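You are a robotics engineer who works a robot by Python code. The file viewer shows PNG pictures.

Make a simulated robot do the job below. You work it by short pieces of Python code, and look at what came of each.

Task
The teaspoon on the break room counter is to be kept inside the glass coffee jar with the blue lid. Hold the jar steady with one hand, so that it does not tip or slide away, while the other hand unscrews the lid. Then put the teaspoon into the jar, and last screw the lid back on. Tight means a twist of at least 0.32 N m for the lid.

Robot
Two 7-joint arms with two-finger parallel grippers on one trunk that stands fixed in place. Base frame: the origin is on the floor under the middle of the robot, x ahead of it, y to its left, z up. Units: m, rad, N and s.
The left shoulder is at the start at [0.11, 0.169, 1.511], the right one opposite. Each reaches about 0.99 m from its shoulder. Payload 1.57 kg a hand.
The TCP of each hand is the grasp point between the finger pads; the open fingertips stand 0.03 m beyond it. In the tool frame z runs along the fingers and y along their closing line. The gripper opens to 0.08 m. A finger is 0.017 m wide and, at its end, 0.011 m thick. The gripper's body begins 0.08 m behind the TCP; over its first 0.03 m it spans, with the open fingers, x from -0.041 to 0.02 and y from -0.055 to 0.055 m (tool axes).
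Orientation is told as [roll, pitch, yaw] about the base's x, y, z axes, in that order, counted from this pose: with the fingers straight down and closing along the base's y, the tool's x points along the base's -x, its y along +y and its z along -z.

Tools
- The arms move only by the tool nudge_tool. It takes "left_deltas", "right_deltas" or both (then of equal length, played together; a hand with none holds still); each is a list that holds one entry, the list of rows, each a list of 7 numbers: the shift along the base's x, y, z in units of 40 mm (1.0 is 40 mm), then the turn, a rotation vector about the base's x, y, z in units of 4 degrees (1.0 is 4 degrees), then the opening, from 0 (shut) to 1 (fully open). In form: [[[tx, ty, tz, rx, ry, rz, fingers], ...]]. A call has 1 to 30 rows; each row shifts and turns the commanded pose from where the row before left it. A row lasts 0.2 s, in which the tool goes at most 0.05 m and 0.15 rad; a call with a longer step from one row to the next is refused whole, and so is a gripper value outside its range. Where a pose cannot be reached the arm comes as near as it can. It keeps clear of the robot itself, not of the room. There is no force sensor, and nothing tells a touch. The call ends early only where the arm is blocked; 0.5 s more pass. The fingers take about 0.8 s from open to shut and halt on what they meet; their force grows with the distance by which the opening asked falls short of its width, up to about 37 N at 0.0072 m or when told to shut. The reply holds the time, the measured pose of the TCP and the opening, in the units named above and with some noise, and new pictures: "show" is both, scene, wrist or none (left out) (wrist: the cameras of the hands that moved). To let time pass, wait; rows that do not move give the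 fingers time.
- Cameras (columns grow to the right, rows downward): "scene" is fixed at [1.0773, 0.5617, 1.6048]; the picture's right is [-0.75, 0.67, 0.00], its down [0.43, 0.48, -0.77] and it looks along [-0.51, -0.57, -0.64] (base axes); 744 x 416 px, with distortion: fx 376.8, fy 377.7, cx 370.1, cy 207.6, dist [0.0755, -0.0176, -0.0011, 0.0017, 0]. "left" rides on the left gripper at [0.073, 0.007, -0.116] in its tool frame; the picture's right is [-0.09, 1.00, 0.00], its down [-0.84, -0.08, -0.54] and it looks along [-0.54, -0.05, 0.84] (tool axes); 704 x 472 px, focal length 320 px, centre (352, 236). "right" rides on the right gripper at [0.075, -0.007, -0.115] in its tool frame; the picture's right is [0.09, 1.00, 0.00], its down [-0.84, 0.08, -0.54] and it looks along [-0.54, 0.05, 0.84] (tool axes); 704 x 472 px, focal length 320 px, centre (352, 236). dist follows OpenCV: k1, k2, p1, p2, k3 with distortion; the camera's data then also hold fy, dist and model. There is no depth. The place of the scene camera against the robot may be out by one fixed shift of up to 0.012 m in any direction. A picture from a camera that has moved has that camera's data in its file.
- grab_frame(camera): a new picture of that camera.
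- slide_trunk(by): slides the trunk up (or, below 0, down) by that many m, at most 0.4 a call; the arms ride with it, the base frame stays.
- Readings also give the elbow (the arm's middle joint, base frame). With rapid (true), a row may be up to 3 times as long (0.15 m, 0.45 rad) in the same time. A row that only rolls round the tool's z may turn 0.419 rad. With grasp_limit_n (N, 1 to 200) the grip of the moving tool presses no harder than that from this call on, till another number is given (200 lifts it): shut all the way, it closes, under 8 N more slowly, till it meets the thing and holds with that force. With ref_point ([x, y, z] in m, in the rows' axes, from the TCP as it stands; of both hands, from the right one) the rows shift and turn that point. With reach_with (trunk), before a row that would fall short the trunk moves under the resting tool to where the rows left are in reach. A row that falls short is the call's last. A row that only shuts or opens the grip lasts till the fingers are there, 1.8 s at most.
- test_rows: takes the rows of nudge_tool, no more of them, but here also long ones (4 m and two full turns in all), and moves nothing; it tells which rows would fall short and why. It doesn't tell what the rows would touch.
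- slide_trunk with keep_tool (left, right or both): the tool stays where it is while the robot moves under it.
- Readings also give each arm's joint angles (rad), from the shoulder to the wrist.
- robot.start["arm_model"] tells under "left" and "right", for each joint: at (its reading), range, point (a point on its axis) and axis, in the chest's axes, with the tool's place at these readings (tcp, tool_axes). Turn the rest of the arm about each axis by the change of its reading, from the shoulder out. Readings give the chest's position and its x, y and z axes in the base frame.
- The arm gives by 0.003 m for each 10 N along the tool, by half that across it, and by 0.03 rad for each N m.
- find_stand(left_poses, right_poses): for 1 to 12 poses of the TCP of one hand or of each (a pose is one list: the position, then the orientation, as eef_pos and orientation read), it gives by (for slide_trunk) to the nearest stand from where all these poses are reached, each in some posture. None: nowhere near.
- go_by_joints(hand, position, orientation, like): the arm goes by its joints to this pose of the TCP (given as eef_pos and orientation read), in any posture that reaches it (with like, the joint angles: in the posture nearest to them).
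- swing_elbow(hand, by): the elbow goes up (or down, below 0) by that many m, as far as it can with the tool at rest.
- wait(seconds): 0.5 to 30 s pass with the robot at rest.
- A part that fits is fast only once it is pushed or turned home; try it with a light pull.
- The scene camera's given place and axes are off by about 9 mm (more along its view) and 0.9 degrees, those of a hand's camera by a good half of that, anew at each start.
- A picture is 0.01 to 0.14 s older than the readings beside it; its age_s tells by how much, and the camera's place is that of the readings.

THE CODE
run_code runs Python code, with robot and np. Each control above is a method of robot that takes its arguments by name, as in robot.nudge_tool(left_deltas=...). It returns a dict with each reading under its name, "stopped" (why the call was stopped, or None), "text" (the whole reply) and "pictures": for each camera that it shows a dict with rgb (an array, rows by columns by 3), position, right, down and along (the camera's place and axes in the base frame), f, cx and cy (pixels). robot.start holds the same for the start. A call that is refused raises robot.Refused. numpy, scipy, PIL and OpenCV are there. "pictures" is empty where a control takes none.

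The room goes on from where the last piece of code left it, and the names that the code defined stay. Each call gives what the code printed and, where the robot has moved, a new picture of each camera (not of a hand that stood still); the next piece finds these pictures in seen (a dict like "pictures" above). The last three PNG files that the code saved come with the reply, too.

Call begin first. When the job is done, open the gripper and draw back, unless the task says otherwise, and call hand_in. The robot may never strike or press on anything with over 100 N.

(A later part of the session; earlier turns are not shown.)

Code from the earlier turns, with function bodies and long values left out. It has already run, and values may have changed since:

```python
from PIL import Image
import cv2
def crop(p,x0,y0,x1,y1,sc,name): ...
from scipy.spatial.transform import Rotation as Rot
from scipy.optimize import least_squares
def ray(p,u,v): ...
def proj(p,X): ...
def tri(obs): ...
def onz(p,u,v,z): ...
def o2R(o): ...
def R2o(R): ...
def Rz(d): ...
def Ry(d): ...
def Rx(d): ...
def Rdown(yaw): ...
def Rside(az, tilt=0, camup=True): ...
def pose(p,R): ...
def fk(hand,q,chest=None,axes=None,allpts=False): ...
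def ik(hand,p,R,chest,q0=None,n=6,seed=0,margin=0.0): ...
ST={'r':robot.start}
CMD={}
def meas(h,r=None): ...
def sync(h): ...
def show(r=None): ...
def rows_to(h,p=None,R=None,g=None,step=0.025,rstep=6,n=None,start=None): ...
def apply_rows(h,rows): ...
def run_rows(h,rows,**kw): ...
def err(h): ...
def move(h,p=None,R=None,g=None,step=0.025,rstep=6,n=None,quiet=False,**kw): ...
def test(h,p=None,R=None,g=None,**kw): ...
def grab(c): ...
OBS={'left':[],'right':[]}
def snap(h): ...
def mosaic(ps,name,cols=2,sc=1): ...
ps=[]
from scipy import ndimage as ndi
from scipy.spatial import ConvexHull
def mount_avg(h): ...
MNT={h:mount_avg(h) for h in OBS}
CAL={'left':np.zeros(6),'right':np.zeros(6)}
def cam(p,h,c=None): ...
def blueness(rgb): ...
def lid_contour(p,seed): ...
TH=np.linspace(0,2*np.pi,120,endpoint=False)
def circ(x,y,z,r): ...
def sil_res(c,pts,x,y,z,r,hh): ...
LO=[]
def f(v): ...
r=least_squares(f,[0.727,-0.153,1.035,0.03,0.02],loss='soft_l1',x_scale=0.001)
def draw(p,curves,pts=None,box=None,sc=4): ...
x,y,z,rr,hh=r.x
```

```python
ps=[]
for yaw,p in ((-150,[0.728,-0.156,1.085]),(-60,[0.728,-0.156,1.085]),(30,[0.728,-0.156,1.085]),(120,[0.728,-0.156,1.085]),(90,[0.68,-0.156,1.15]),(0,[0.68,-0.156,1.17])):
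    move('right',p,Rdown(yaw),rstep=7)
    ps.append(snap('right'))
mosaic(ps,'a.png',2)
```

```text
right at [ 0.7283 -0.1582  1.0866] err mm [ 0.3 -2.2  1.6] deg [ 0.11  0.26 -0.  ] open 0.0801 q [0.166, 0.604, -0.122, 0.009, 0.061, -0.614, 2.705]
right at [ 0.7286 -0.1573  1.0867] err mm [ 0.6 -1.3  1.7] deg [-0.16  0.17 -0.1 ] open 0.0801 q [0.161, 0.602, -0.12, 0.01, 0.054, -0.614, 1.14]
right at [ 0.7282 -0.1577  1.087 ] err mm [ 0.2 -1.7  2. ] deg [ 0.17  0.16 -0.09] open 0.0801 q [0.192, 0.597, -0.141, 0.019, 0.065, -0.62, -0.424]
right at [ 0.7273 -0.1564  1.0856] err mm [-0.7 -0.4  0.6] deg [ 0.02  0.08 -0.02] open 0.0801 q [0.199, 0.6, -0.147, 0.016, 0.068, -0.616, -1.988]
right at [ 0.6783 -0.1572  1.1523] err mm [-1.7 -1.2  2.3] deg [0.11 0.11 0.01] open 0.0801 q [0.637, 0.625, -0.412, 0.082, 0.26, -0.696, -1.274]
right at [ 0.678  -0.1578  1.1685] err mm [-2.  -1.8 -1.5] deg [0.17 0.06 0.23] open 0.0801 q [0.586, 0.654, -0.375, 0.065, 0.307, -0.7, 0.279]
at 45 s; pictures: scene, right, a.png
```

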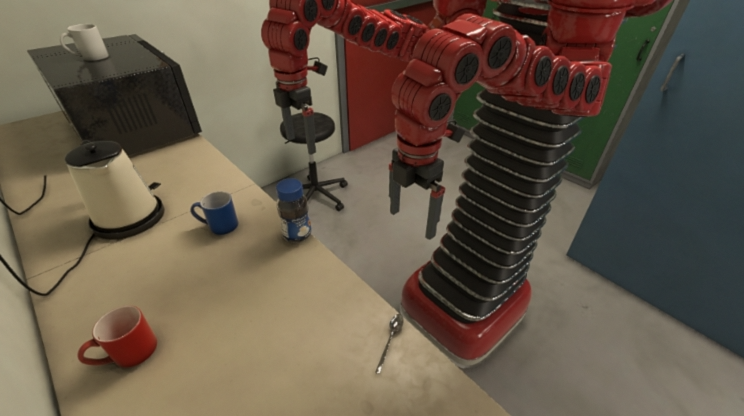

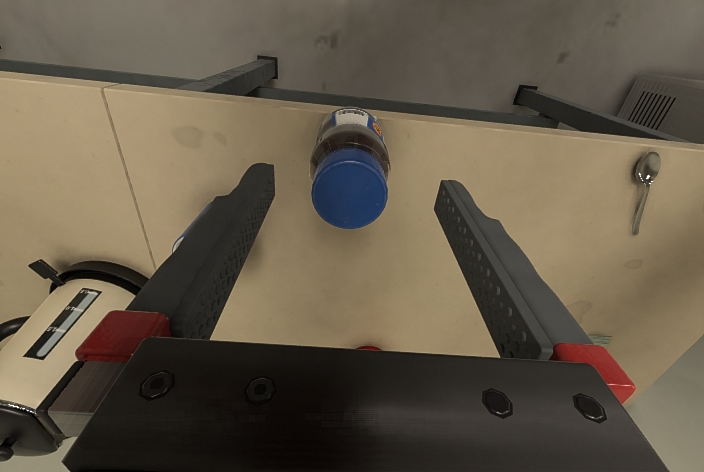

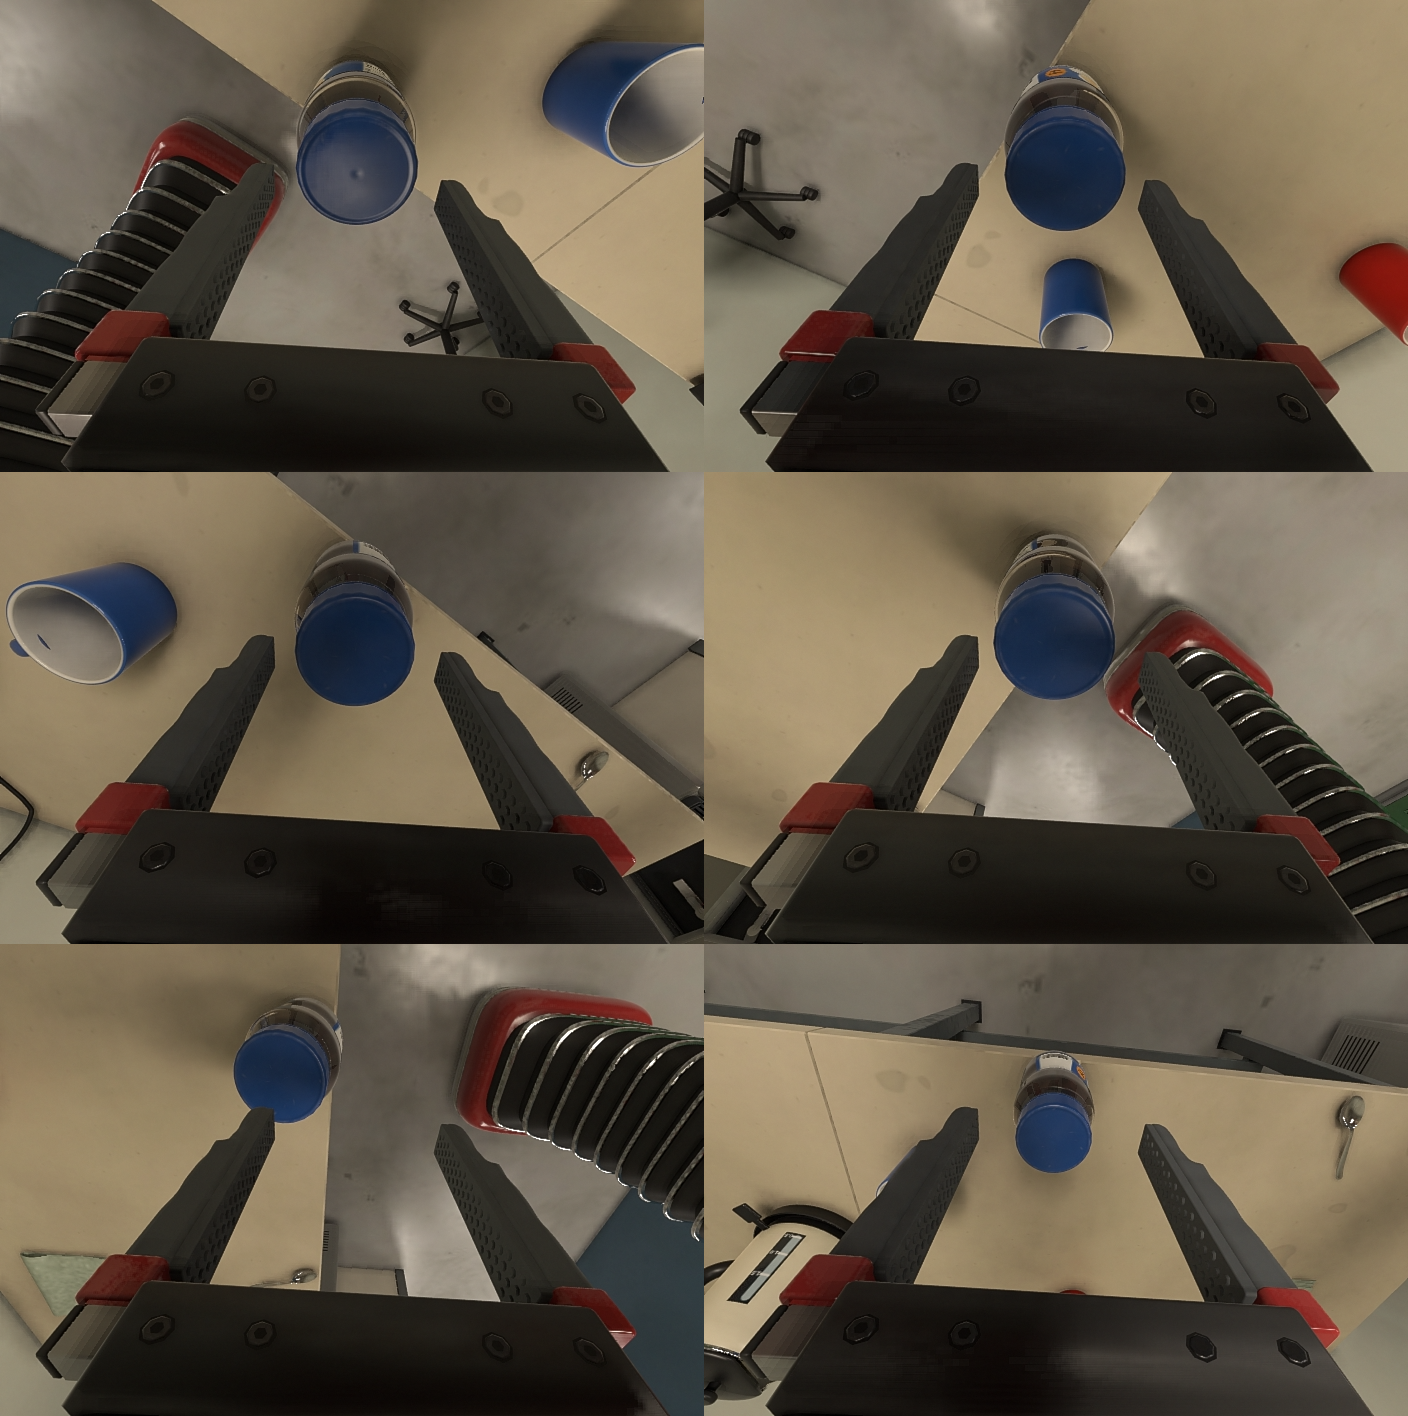

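```python
def edge_pts(c,curve,nrm_from,w=7,sel=None):
    uv=proj(c,curve);cen=proj(c,nrm_from)[0];g=c['rgb'].astype(float);out=[]
    for i,q in enumerate(uv):
        if sel is not None and not sel(q,cen): continue
        d=(q-cen)/np.linalg.norm(q-cen);ts=np.arange(-w,w+.01,0.25);xy=q+ts[:,None]*d-0.5
        v=np.stack([ndi.map_coordinates(g[...,k],[xy[:,1],xy[:,0]],order=1) for k in range(3)],1)
        gr=ndi.gaussian_filter1d(v[:,0],2,order=1)
        k=np.argmax(gr)
        if gr[k]>1.5 and 2<k<len(ts)-3: out.append(q+d*ts[k])
    return np.array(out)
def gripmask(h):
    m=np.ones((472,704),np.uint8)*255
    if h=='right':
        cv2.fillPoly(m,[np.array([(0,472),(20,400),(70,330),(110,295),(205,195),(245,152),(285,155),(285,210),(225,330),(485,345),(425,215),(432,170),(470,175),(510,220),(610,335),(650,390),(690,472)])],0)
    else:
        cv2.fillPoly(m,[np.array([(50,472),(55,430),(90,380),(120,345),(205,230),(245,180),(285,185),(288,220),(230,365),(485,352),(422,210),(425,170),(465,170),(505,215),(590,328),(630,375),(660,472)])],0)
    return m
sift=cv2.SIFT_create(contrastThreshold=0.012)
def feats(p,h):
    if 'kp' not in p:
        k,d=sift.detectAndCompute(cv2.cvtColor(p['rgb'],cv2.COLOR_RGB2GRAY),gripmask(h));p['kp']=np.array([x.pt for x in k])+0.25;p['de']=d
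    return p['kp'],p['de']
def rays(c,uv):
    d=np.outer((uv[:,0]-c['cx'])/c['f'],c['right'])+np.outer((uv[:,1]-c['cy'])/c['f'],c['down'])+c['along'];return d/np.linalg.norm(d,axis=1)[:,None]
def epi(c1,c2,u1,u2):
    d1,d2=rays(c1,u1),rays(c2,u2);b=c2['position']-c1['position'];b/=np.linalg.norm(b)
    n1=np.cross(b,d1);n2=np.cross(b,d2)
    return 320*np.sum(n1*d2,1)/np.sqrt((n1**2).sum(1)+(n2**2).sum(1))
def matches(h,obs):
    M=[];bf=cv2.BFMatcher()
    for i in range(len(obs)):
        for j in range(i):
            k1,d1=feats(obs[i],h);k2,d2=feats(obs[j],h)
            ms=[a for a,b in bf.knnMatch(d1,d2,k=2) if a.distance<0.65*b.distance]
            if not ms: continue
            u1=k1[[a.queryIdx for a in ms]];u2=k2[[a.trainIdx for a in ms]]
            c1,c2=cam(obs[i],h),cam(obs[j],h)
            if np.linalg.norm(c1['position']-c2['position'])<0.03: continue
            ok=np.abs(epi(c1,c2,u1,u2))<8
            if ok.sum(): M.append((i,j,u1[ok],u2[ok]))
    return M
obs=OBS['right'];MNT['right']=mount_avg('right');MR=matches('right',obs);print(sum(len(m[2]) for m in MR))
lid=np.array([0.7316,-0.157,1.0156,0.0348])
def circ_res(c,pts,x,y,z,r):
    d=rays(c,pts);t=(z-c['position'][2])/d[:,2];X=c['position']+d*t[:,None]
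    return (np.hypot(X[:,0]-x,X[:,1]-y)-r)*320/t
for it in range(3):
    E=[(i,edge_pts(cam(p,'right'),circ(*lid),lid[:3],w=9 if it==0 else 4,sel=lambda q,cen:q[1]>cen[1]-12)) for i,p in enumerate(obs) if i>=2]
    n=len(obs)
    def f(v):
        cs=[]
        for i,p in enumerate(obs):
            c=cam(p,'right',v[:6]);e=v[10+6*i:16+6*i];c['position']=c['position']+e[:3];Q=Rot.from_rotvec(e[3:]).as_matrix()
            for k in('right','down','along'): c[k]=Q@c[k]
            cs.append(c)
        res=[circ_res(cs[i],e,*v[6:10])*0.7 for i,e in E]+[epi(cs[i],cs[j],u1,u2) for i,j,u1,u2 in MR]
        pri=np.r_[v[:3]/0.004,v[3:6]/0.007,(v[10:].reshape(-1,6)/[.0006,.0006,.0006,.0015,.0015,.0015]).ravel()]
        r=np.concatenate(res);r=np.sign(r)*np.sqrt(np.log1p(r**2))
        return np.r_[r,pri]
    r=least_squares(f,np.r_[CAL['right'],lid,np.zeros(6*n)],x_scale=0.001);CAL['right']=r.x[:6];lid=r.x[6:10]
    cov=np.linalg.inv(r.jac.T@r.jac);print(r.x[:10],np.sqrt(np.diag(cov))[:10],np.std(r.fun))
mosaic([draw(cam(obs[i],'right'),[circ(*lid)],e,(230,40,440,250),2) for i,e in E],'a.png',4)
c=cam(obs[-1],'right');T=obs[-1]
fp=[T['tcp']+T['R']@np.array([x,y,0.03]) for x in(-.0085,.0085) for y in(-.051,-.04,.04,.051)]
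Image.fromarray(draw(c,[np.array(fp)],None,(220,130,500,260),5)).save('b.png')
```

```text
576
[-0.0071 -0.0018  0.0001 -0.0062  0.0011  0.0009  0.7305 -0.1564  1.0391  0.0321] [0.0007 0.0004 0.004  0.0014 0.0027 0.0041 0.0003 0.0002 0.0043 0.0003] 0.5607129976165807
[-0.0073 -0.0018  0.0001 -0.0062  0.0011  0.0009  0.7304 -0.1564  1.0397  0.032 ] [0.0007 0.0004 0.004  0.0014 0.0027 0.0041 0.0003 0.0002 0.0043 0.0003] 0.5330087970268895
[-0.0073 -0.0018  0.0001 -0.0062  0.0011  0.0009  0.7304 -0.1564  1.0397  0.032 ] [0.0007 0.0004 0.004  0.0014 0.0027 0.0041 0.0003 0.0002 0.0043 0.0003] 0.5331880467580377
at 45 s; pictures: a.png, b.png
```

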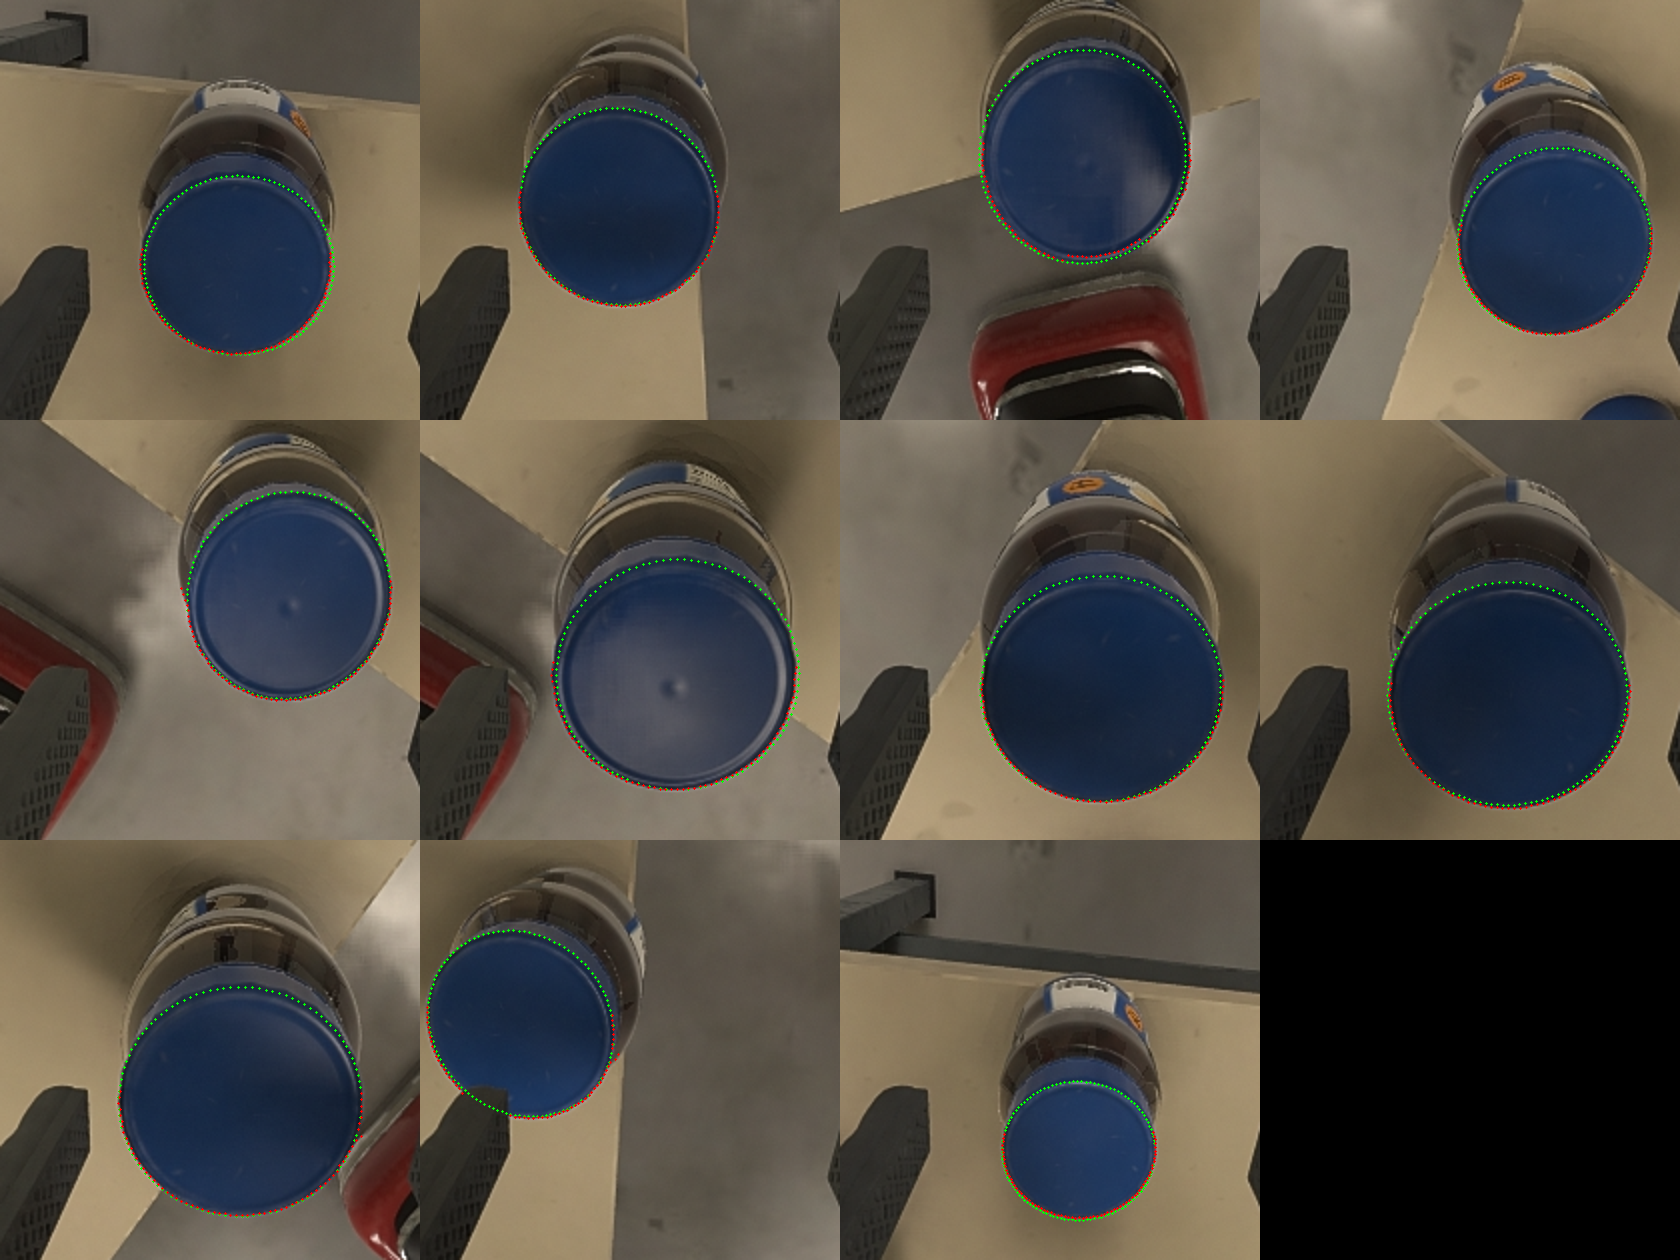

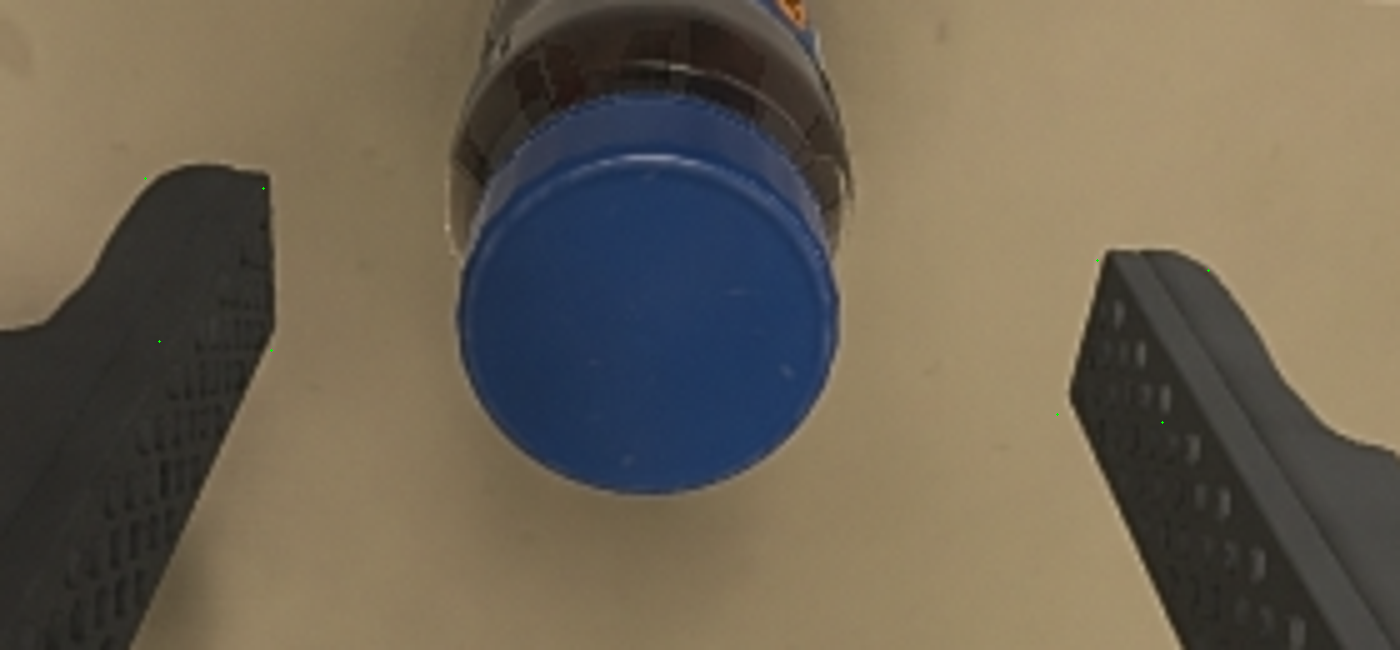

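```python
pts=[]
for i,j,u1,u2 in MR:
    c1,c2=cam(obs[i],'right'),cam(obs[j],'right')
    for a,b in zip(u1,u2):
        X,e=tri([(c1,*a),(c2,*b)]);ang=np.degrees(np.arccos(ray(c1,*a)[1]@ray(c2,*b)[1]))
        if ang>7 and max(e)<0.002: pts.append([*X,ang])
pts=np.array(pts);sel=pts[(pts[:,2]>0.84)&(pts[:,2]<0.91)];print(sel[np.argsort(sel[:,1])])
print('floor',pts[np.abs(pts[:,2])<0.1][:,2])
c=cam(obs[-1],'right')
for uv in((104,85),(704,144),(400,112)): print(onz(c,*uv,0.875))
for az in(-20,-35,-50):
  for z in(0.93,0.95):
    print(az,z,robot.find_stand(left_poses=[pose([0.7304,-0.1564,z],Rside(az,0))],right_poses=[pose([0.7304,-0.1564,1.045],Rdown(0)),pose([0.7304,-0.1564,1.09],Rdown(0))])['text'])
```

```text
[[ 0.748  -0.3645  0.8682  9.8684]
 [ 0.7374 -0.3566  0.8656 11.3358]
 [ 0.7362 -0.3497  0.8748 31.9453]
 [ 0.7353 -0.3483  0.8777 35.0093]
 [ 0.7444 -0.3207  0.8756 10.8232]
 [ 0.7445 -0.3204  0.8754 12.3569]
 [ 0.7438 -0.3204  0.8747 14.6354]
 [ 0.6903 -0.3054  0.8733 17.3377]
 [ 0.6891 -0.3047  0.8747 17.3388]
 [ 0.7207 -0.0835  0.8779 12.8067]
 [ 0.72   -0.0831  0.8739 23.1222]
 [ 0.7207 -0.0828  0.8715 17.459 ]
 [ 0.7209 -0.0826  0.8715 14.0811]
 [ 0.7206 -0.0823  0.877  16.6955]
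 [ 0.7222 -0.0819  0.8649  9.9526]
 [ 0.7395  0.2173  0.8824 10.4892]
 [ 0.737   0.2356  0.8646 12.3198]
 [ 0.7401  0.2385  0.8932 10.4635]]
floor [-0.0201 -0.0055  0.0039  0.0092 -0.0004 -0.0229  0.0009 -0.0003]
[ 0.6941 -0.4457  0.875 ]
[0.6925 0.297  0.875 ]
[ 0.6909 -0.0988  0.875 ]
-20 0.93 by: None
-20 0.95 by: None
-35 0.93 by: None
-35 0.95 by: None
-50 0.93 by: None
-50 0.95 by: None
at 45 s; pictures: scene
```

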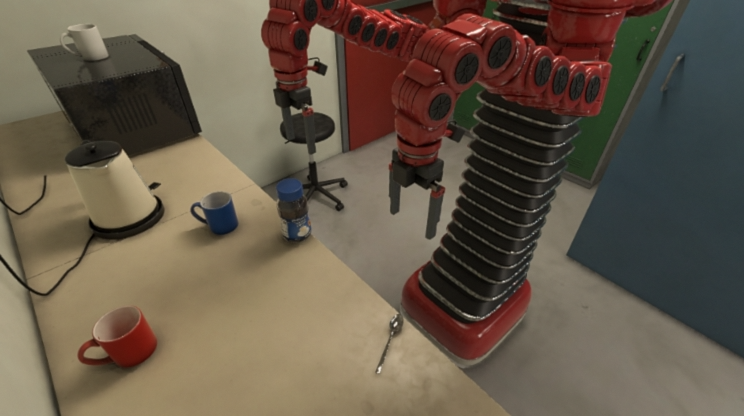

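```python
J=np.array([0.7304,-0.1564]);ZT=0.874
qR=np.array(ST['r']['right_joint angles']);qL=np.array(ST['r']['left_joint angles'])
# check the model against readings
for h in('left','right'):
    P,T=fk(h,ST['r'][h+'_joint angles'],np.array(ST['r']['chest position']),ST['r']['chest axes']);print(h,P-meas(h)[0])
for cz in (1.35,1.32,1.29,1.26,1.23,1.2,1.17):
    ch=np.array([0.0075,0,cz]);o=[]
    for z in(1.04,1.07,1.10):
        e,q=ik('right',np.r_[J,z],Rdown(0),ch,qR,n=2);o.append(round(e*1000,1))
    o2=[]
    for az,t in((-20,0),(-35,0),(-50,0),(-35,10),(-35,20)):
        e,q=ik('left',np.r_[J,0.94],Rside(az,t),ch,np.array([-.3,.1,0,.2,0,.1,3]),n=3);o2.append(round(e*1000,1))
    print(cz,o,o2,q)
```

```text
left [-0.003  -0.001   0.0032]
right [-0.0049  0.0085  0.0067]
1.35 [np.float64(0.0), np.float64(0.0), np.float64(0.0)] [np.float64(0.0), np.float64(0.0), np.float64(12.6), np.float64(5.2), np.float64(0.0)] [ 0.2512  0.2828 -0.4268  0.076  -0.2989 -0.055   2.8987]
1.32 [np.float64(0.0), np.float64(0.0), np.float64(2.0)] [np.float64(0.0), np.float64(4.5), np.float64(0.0), np.float64(0.0), np.float64(0.0)] [ 0.3885  0.2421 -0.5191  0.1204 -0.3332 -0.1157  2.7511]
1.29 [np.float64(0.0), np.float64(2.0), np.float64(6.1)] [np.float64(0.0), np.float64(0.0), np.float64(0.0), np.float64(0.0), np.float64(0.0)] [-0.2129  0.2069 -0.1167  0.411   0.194  -0.3716  2.7855]
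1.26 [np.float64(2.0), np.float64(6.1), np.float64(11.4)] [np.float64(0.0), np.float64(0.0), np.float64(0.0), np.float64(0.0), np.float64(0.0)] [ 0.1275  0.1832 -0.4318  0.3806 -0.0994 -0.366   2.4668]
1.23 [np.float64(6.1), np.float64(11.4), np.float64(22.9)] [np.float64(0.0), np.float64(0.0), np.float64(0.0), np.float64(0.0), np.float64(0.0)] [ 0.4368  0.19   -0.4937  0.0535  2.1693  0.0021  0.1308]
1.2 [np.float64(11.4), np.float64(22.9), np.float64(38.4)] [np.float64(0.0), np.float64(0.0), np.float64(0.0), np.float64(0.0), np.float64(0.0)] [ 0.4146  0.1864 -0.5269  0.0779  2.3356  0.0379 -0.0553]
1.17 [np.float64(22.9), np.float64(38.4), np.float64(53.1)] [np.float64(0.0), np.float64(0.0), np.float64(0.0), np.float64(0.0), np.float64(0.0)] [-0.8371  0.2673  0.2825  0.1907 -2.3837  0.152  -0.3984]
at 45 s; pictures: none, as the robot has not moved
```

```python
for z in(1.04,1.06,1.09,1.12): print('R',z,robot.find_stand(right_poses=[pose([*J,z],Rdown(0))])['text'])
for az in(-20,-35,-50):
  for t in(0,10,20):
    print(az,t,robot.find_stand(left_poses=[pose([*J,0.94],Rside(az,t))])['text'],robot.find_stand(left_poses=[pose([*J,0.94],Rside(az,t))],right_poses=[pose([*J,1.045],Rdown(0))])['text'])
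```

```text
R 1.04 by: 0.0
R 1.06 by: 0.0
R 1.09 by: 0.1
R 1.12 by: 0.1
-20 0 by: -0.1 by: 0.0
-20 10 by: -0.1 by: 0.0
-20 20 by: -0.1 by: 0.0
-35 0 by: -0.1 by: 0.0
-35 10 by: -0.1 by: 0.0
-35 20 by: -0.1 by: 0.0
-50 0 by: -0.2 by: 0.0
-50 10 by: -0.1 by: 0.0
-50 20 by: -0.1 by: 0.0
at 45 s; pictures: scene
```

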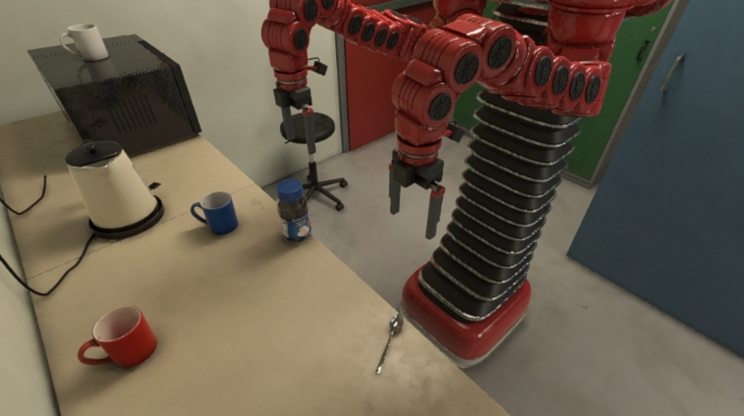

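```python
ps=[]
for yaw,p in ((0,[0.71,0.24,1.05]),(-70,[0.72,0.24,1.05]),(50,[0.72,0.24,1.02]),(100,[0.71,0.24,1.08]),(150,[0.70,0.22,1.06])):
    move('left',p,Rdown(yaw),rstep=7)
    ps.append(snap('left'))
mosaic(ps,'a.png',2)
```

```text
left at [0.7095 0.2417 1.0494] err mm [-0.5  1.7 -0.6] deg [0.   0.11 0.  ] open 0.0802 q [0.579, 0.586, -0.307, 0.01, 0.11, -0.588, 0.051]
left at [0.7184 0.2414 1.0492] err mm [-1.6  1.4 -0.8] deg [-0.4   0.1  -0.02] open 0.0802 q [0.457, 0.572, -0.227, 0.024, 0.072, -0.6, -1.215]
left at [0.7185 0.2403 1.0191] err mm [-1.5  0.3 -0.9] deg [0.03 0.12 0.02] open 0.0802 q [0.445, 0.578, -0.222, -0.002, 0.068, -0.569, 0.878]
left at [0.7073 0.24   1.0789] err mm [-2.7  0.  -1.1] deg [ 0.16  0.09 -0.08] open 0.0802 q [0.585, 0.578, -0.311, 0.044, 0.096, -0.625, 1.803]
left at [0.6968 0.2204 1.0592] err mm [-3.2  0.4 -0.8] deg [-0.28  0.09  0.06] open 0.0802 q [0.689, 0.569, -0.4, 0.044, 0.105, -0.613, 2.751]
at 61 s; pictures: scene, left, a.png
```

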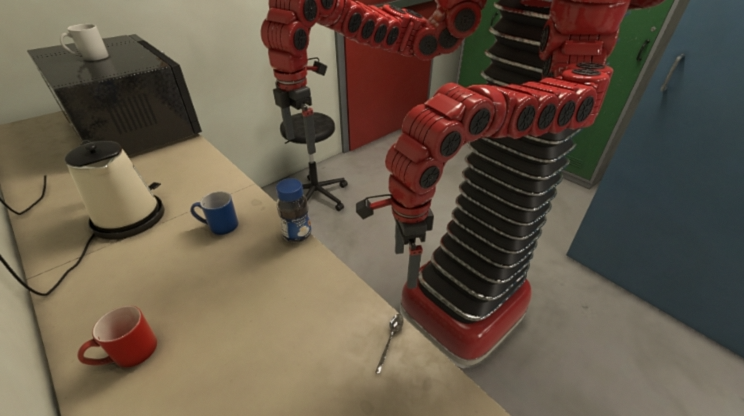

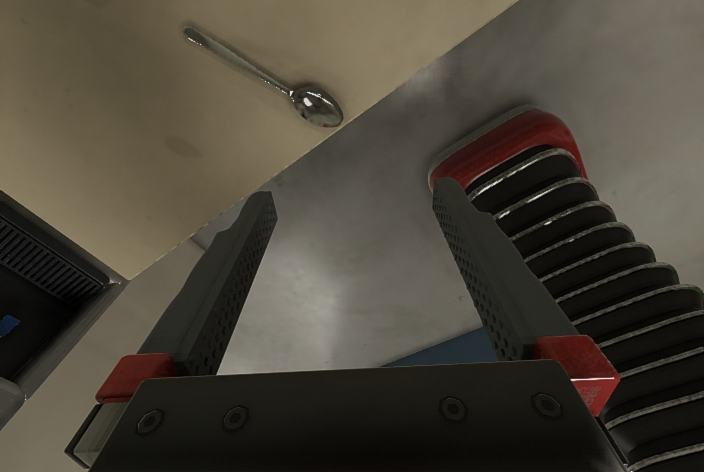

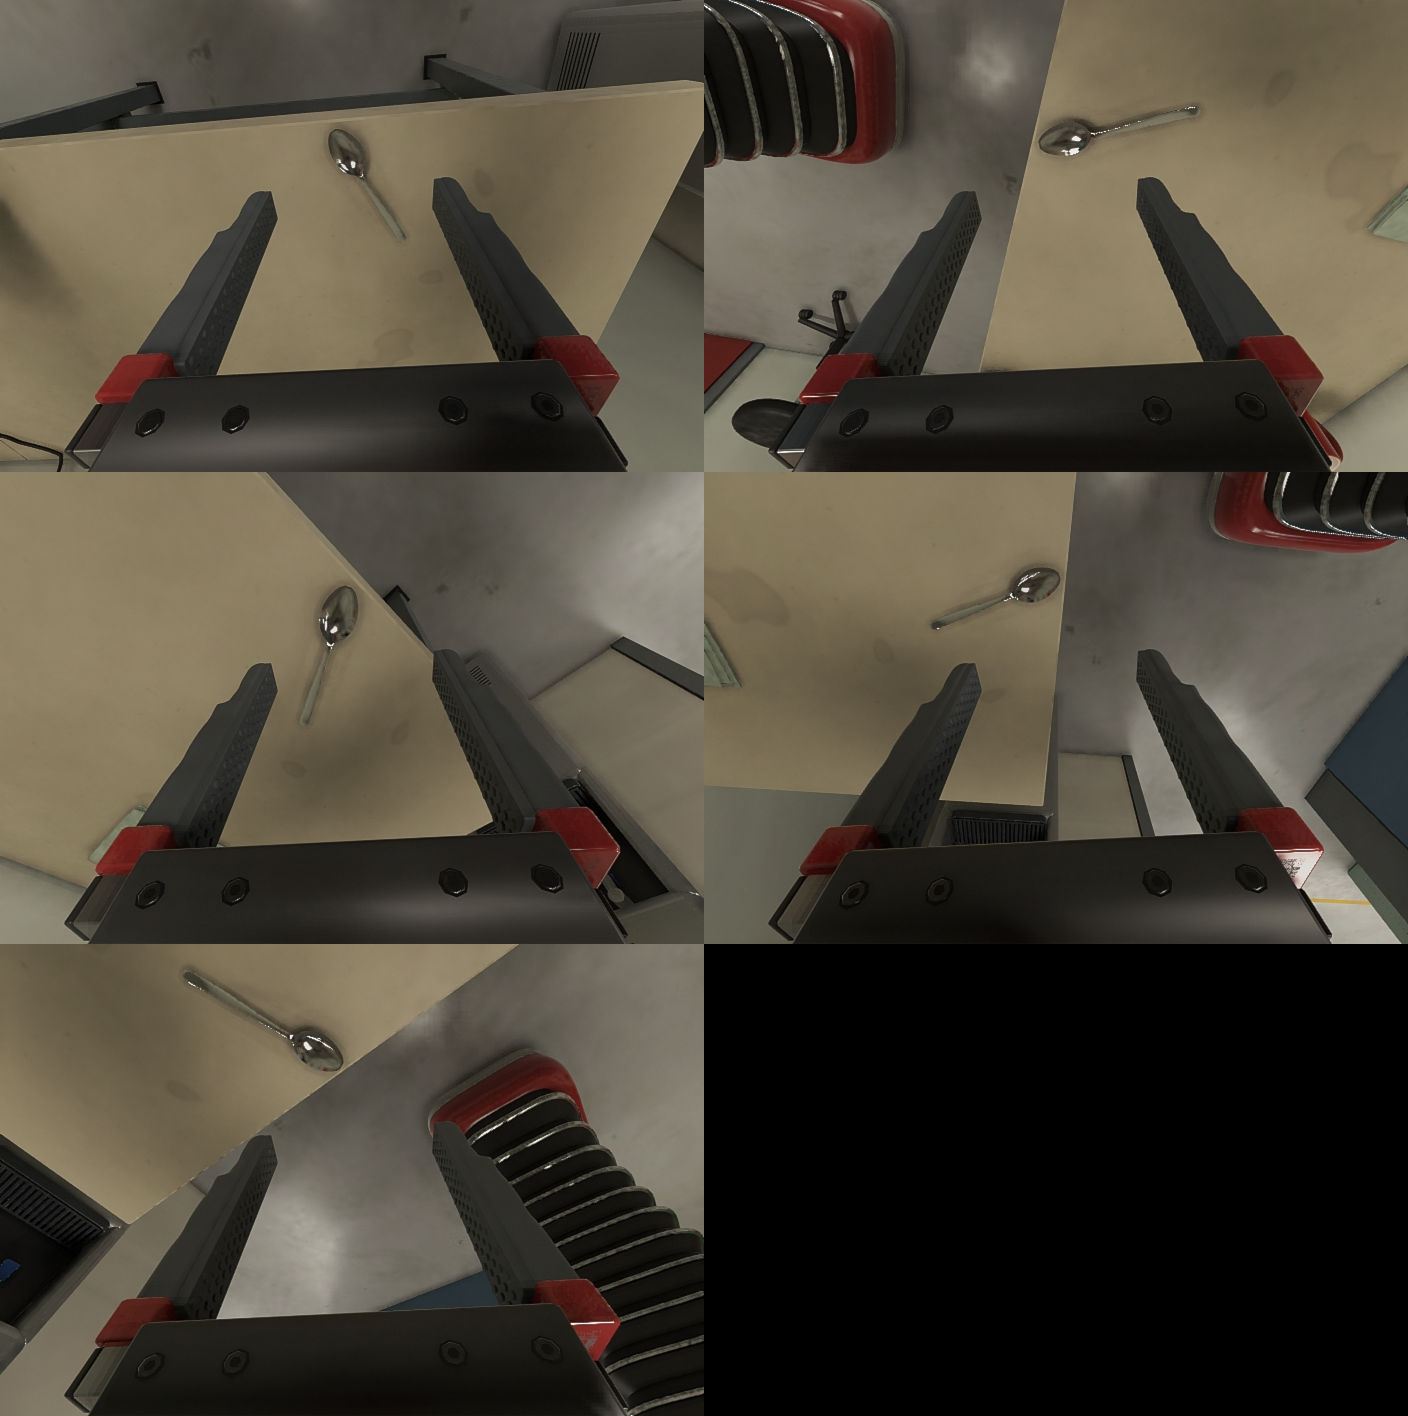

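```python
def path_rows(h,wps,step=0.025,rstep=6):
    cur=list(CMD[h]);rows=[]
    for w in wps:
        p,R=w[0],w[1];g=w[2] if len(w)>2 else cur[2]
        rows+=rows_to(h,p,R,g,step,rstep,start=cur);cur=[np.array(p,float),R,g]
    return rows
def testp(h,wps,step=0.05,rstep=9):
    rows=path_rows(h,wps,step,rstep);r=robot.test_rows(**{h+'_deltas':[rows]});print(len(rows),r['text']);return r
def dirv(az): return np.array([np.cos(np.radians(az)),np.sin(np.radians(az)),0])
for az in(-25,-35):
  for t in(0,10):
    testp('left',[([0.63,0.03,1.03],Rside(az,40)),(np.r_[J,0.97]-0.14*dirv(az),Rside(az,t)),(np.r_[J,0.94]-0.1*dirv(az),Rside(az,t)),(np.r_[J,0.94]+0.0*dirv(az),Rside(az,t))])
```

```text
14 left hand would fall short: row 2, 3, 4, 5 (row 2: joint 3, 6 at its end (1 is at the shoulder); short by 0.012 m and 0.052 rad; another posture of the arm reaches the last pose; with reach_with the robot looks for a place from which the rows are in reach)
13 left hand would fall short: row 2, 3, 4, 5 (row 2: joint 3, 6 at its end (1 is at the shoulder); short by 0.012 m and 0.052 rad; another posture of the arm reaches the last pose; with reach_with the robot looks for a place from which the rows are in reach)
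14 left hand would fall short: row 2, 3, 4, 5, 6 (row 2: joint 3, 6 at its end (1 is at the shoulder); short by 0.01 m and 0.035 rad; another posture of the arm reaches the last pose; with reach_with the robot looks for a place from which the rows are in reach)
13 left hand would fall short: row 2, 3, 4, 5, 6 (row 2: joint 3, 6 at its end (1 is at the shoulder); short by 0.01 m and 0.035 rad; another posture of the arm reaches the last pose; with reach_with the robot looks for a place from which the rows are in reach)
at 61 s; pictures: scene
```

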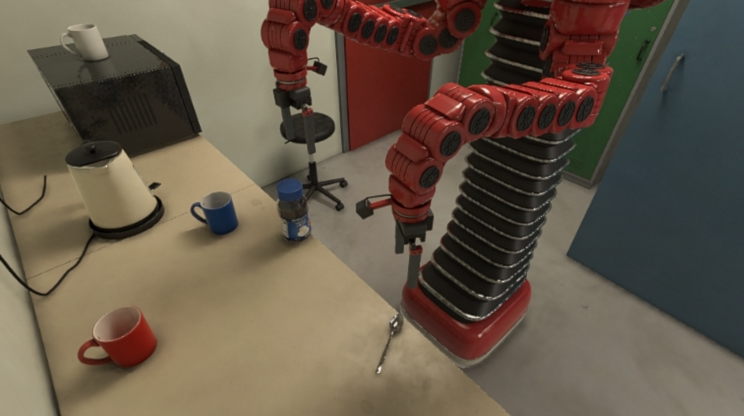

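```python
for az in(-25,-35):
  for t in(0,10):
    testp('left',[([0.74,0.12,1.03],Rside(az,55)),([0.72,0.03,1.0],Rside(az,20)),(np.r_[J,0.97]-0.12*dirv(az),Rside(az,t)),(np.r_[J,0.94]-0.1*dirv(az),Rside(az,t)),(np.r_[J,0.94]+0.0*dirv(az),Rside(az,t))])
```

```text
15 every row is in reach
15 every row is in reach
14 every row is in reach
14 every row is in reach
at 61 s; pictures: scene
```

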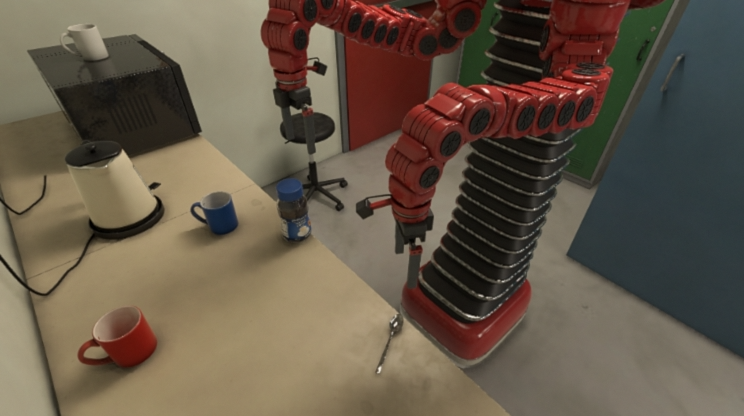

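```python
AZ=-30
ps=[]
for p,R in [([0.74,0.12,1.03],Rside(AZ,55)),([0.72,0.03,1.0],Rside(AZ,20)),(np.r_[J,0.99]-0.12*dirv(AZ),Rside(AZ,0))]:
    move('left',p,R,step=0.02,rstep=5);ps.append(snap('left'))
mosaic(ps[:2],'a.png',2)
```

```text
left at [0.7371 0.1204 1.0304] err mm [-2.9  0.4  0.4] deg [-0.13  0.33  0.09] open 0.0802 q [0.756, 0.267, -0.62, 0.283, -0.496, -0.562, 2.515]
left at [0.717  0.0296 0.9987] err mm [-3.  -0.4 -1.3] deg [-0.09  0.16  0.14] open 0.0802 q [0.361, 0.073, -0.485, 0.433, 0.031, -0.398, 2.082]
left at [ 0.6242 -0.0963  0.9903] err mm [-2.3  0.1  0.3] deg [ 0.06  0.33 -0.11] open 0.0802 q [0.035, -0.033, -0.464, 0.431, 0.651, -0.227, 1.567]
at 70 s; pictures: scene, left, a.png
```

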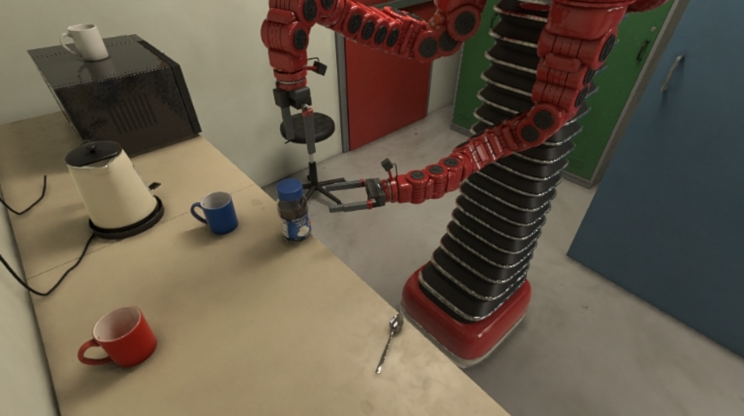

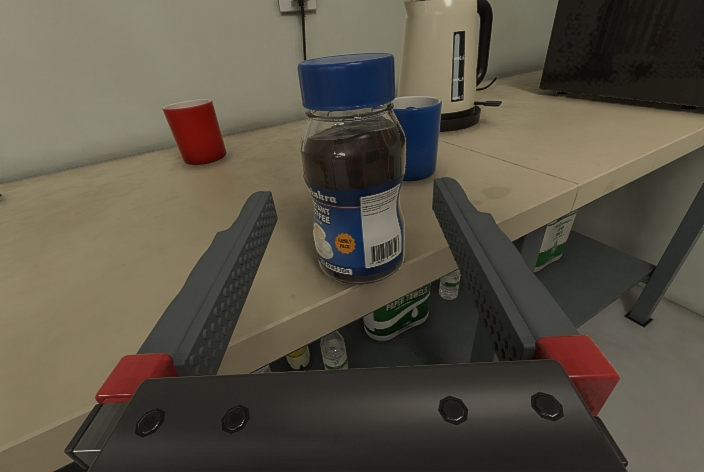

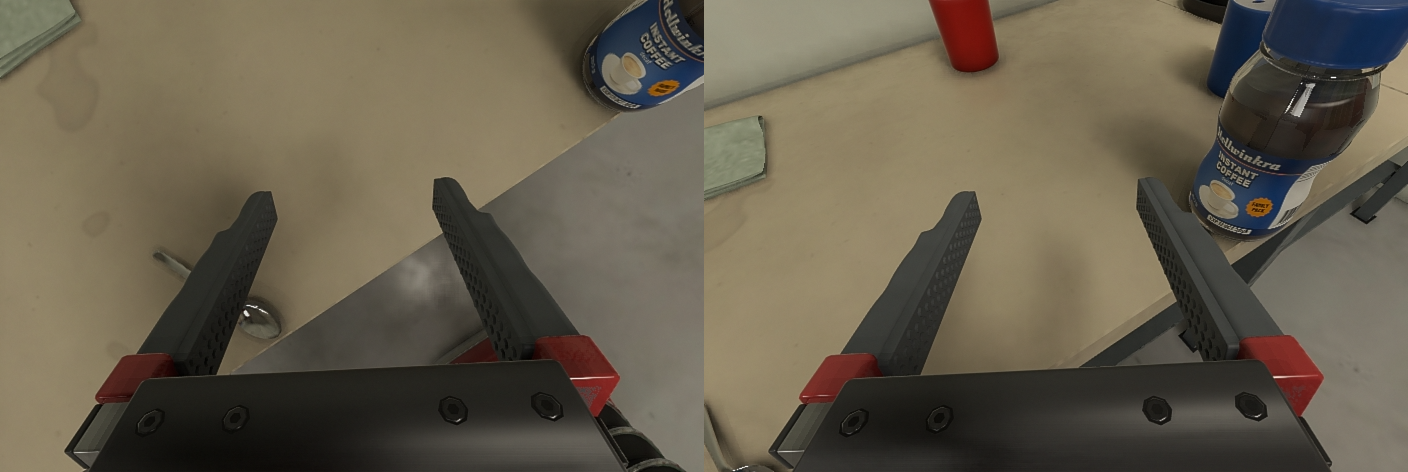

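```python
move('left',np.r_[J,0.96]-0.12*dirv(AZ)+0.02*dirv(AZ-90));snap('left')
move('left',np.r_[J,0.96]-0.09*dirv(AZ));snap('left')
obsL=OBS['left'];MNT['left']=mount_avg('left');ML=matches('left',obsL);print(sum(len(m[2]) for m in ML),len(obsL))
def pert(c,e):
    c['position']=c['position']+e[:3];Q=Rot.from_rotvec(e[3:]).as_matrix()
    for k in('right','down','along'): c[k]=Q@c[k]
    return c
n=len(obsL)
def f(v):
    cs=[pert(cam(p,'left',v[:6]),v[6+6*i:12+6*i]) for i,p in enumerate(obsL)]
    r=np.concatenate([epi(cs[i],cs[j],u1,u2)*1.5 for i,j,u1,u2 in ML]);r=np.sign(r)*np.sqrt(np.log1p(r**2))
    return np.r_[r,v[:3]/0.004,v[3:6]/0.007,(v[6:].reshape(-1,6)/[.0006,.0006,.0006,.0015,.0015,.0015]).ravel()]
r=least_squares(f,np.zeros(6+6*n),x_scale=0.001);CAL['left']=r.x[:6]
cov=np.linalg.inv(r.jac.T@r.jac);print(r.x[:6],np.sqrt(np.diag(cov))[:6],np.std(r.fun))
cv=[circ(*lid),circ(*J,lid[2]-0.03,0.032),circ(*J,ZT,0.035)]
mosaic([draw(cam(obsL[i],'left'),cv,None,(260,0,450,310),3) for i in(-3,-2,-1)],'a.png',3)
T=obsL[-1];c=cam(T,'left')
fp=[T['tcp']+T['R']@np.array([x,y,0.03]) for x in(-.0085,.0085) for y in(-.051,-.04,.04,.051)]
Image.fromarray(draw(c,[np.array(fp)],None,(220,130,500,260),5)).save('b.png')
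```

```text
left at [ 0.613  -0.1125  0.9595] err mm [-3.5  1.2 -0.5] deg [ 0.04  0.21 -0.17] open 0.0802 q [0.003, -0.03, -0.407, 0.4, 0.869, -0.183, 1.44]
left at [ 0.6498 -0.1104  0.9578] err mm [-2.7  1.  -2.2] deg [0.01 0.22 0.06] open 0.0802 q [0.07, 0.01, -0.38, 0.36, 0.923, -0.168, 1.44]
609 12
[ 0.0006 -0.0007 -0.0015 -0.0033  0.003  -0.008 ] [0.0008 0.0005 0.0009 0.0011 0.0013 0.0022] 0.7563631512270954
at 74 s; pictures: scene, left, a.png, b.png
```

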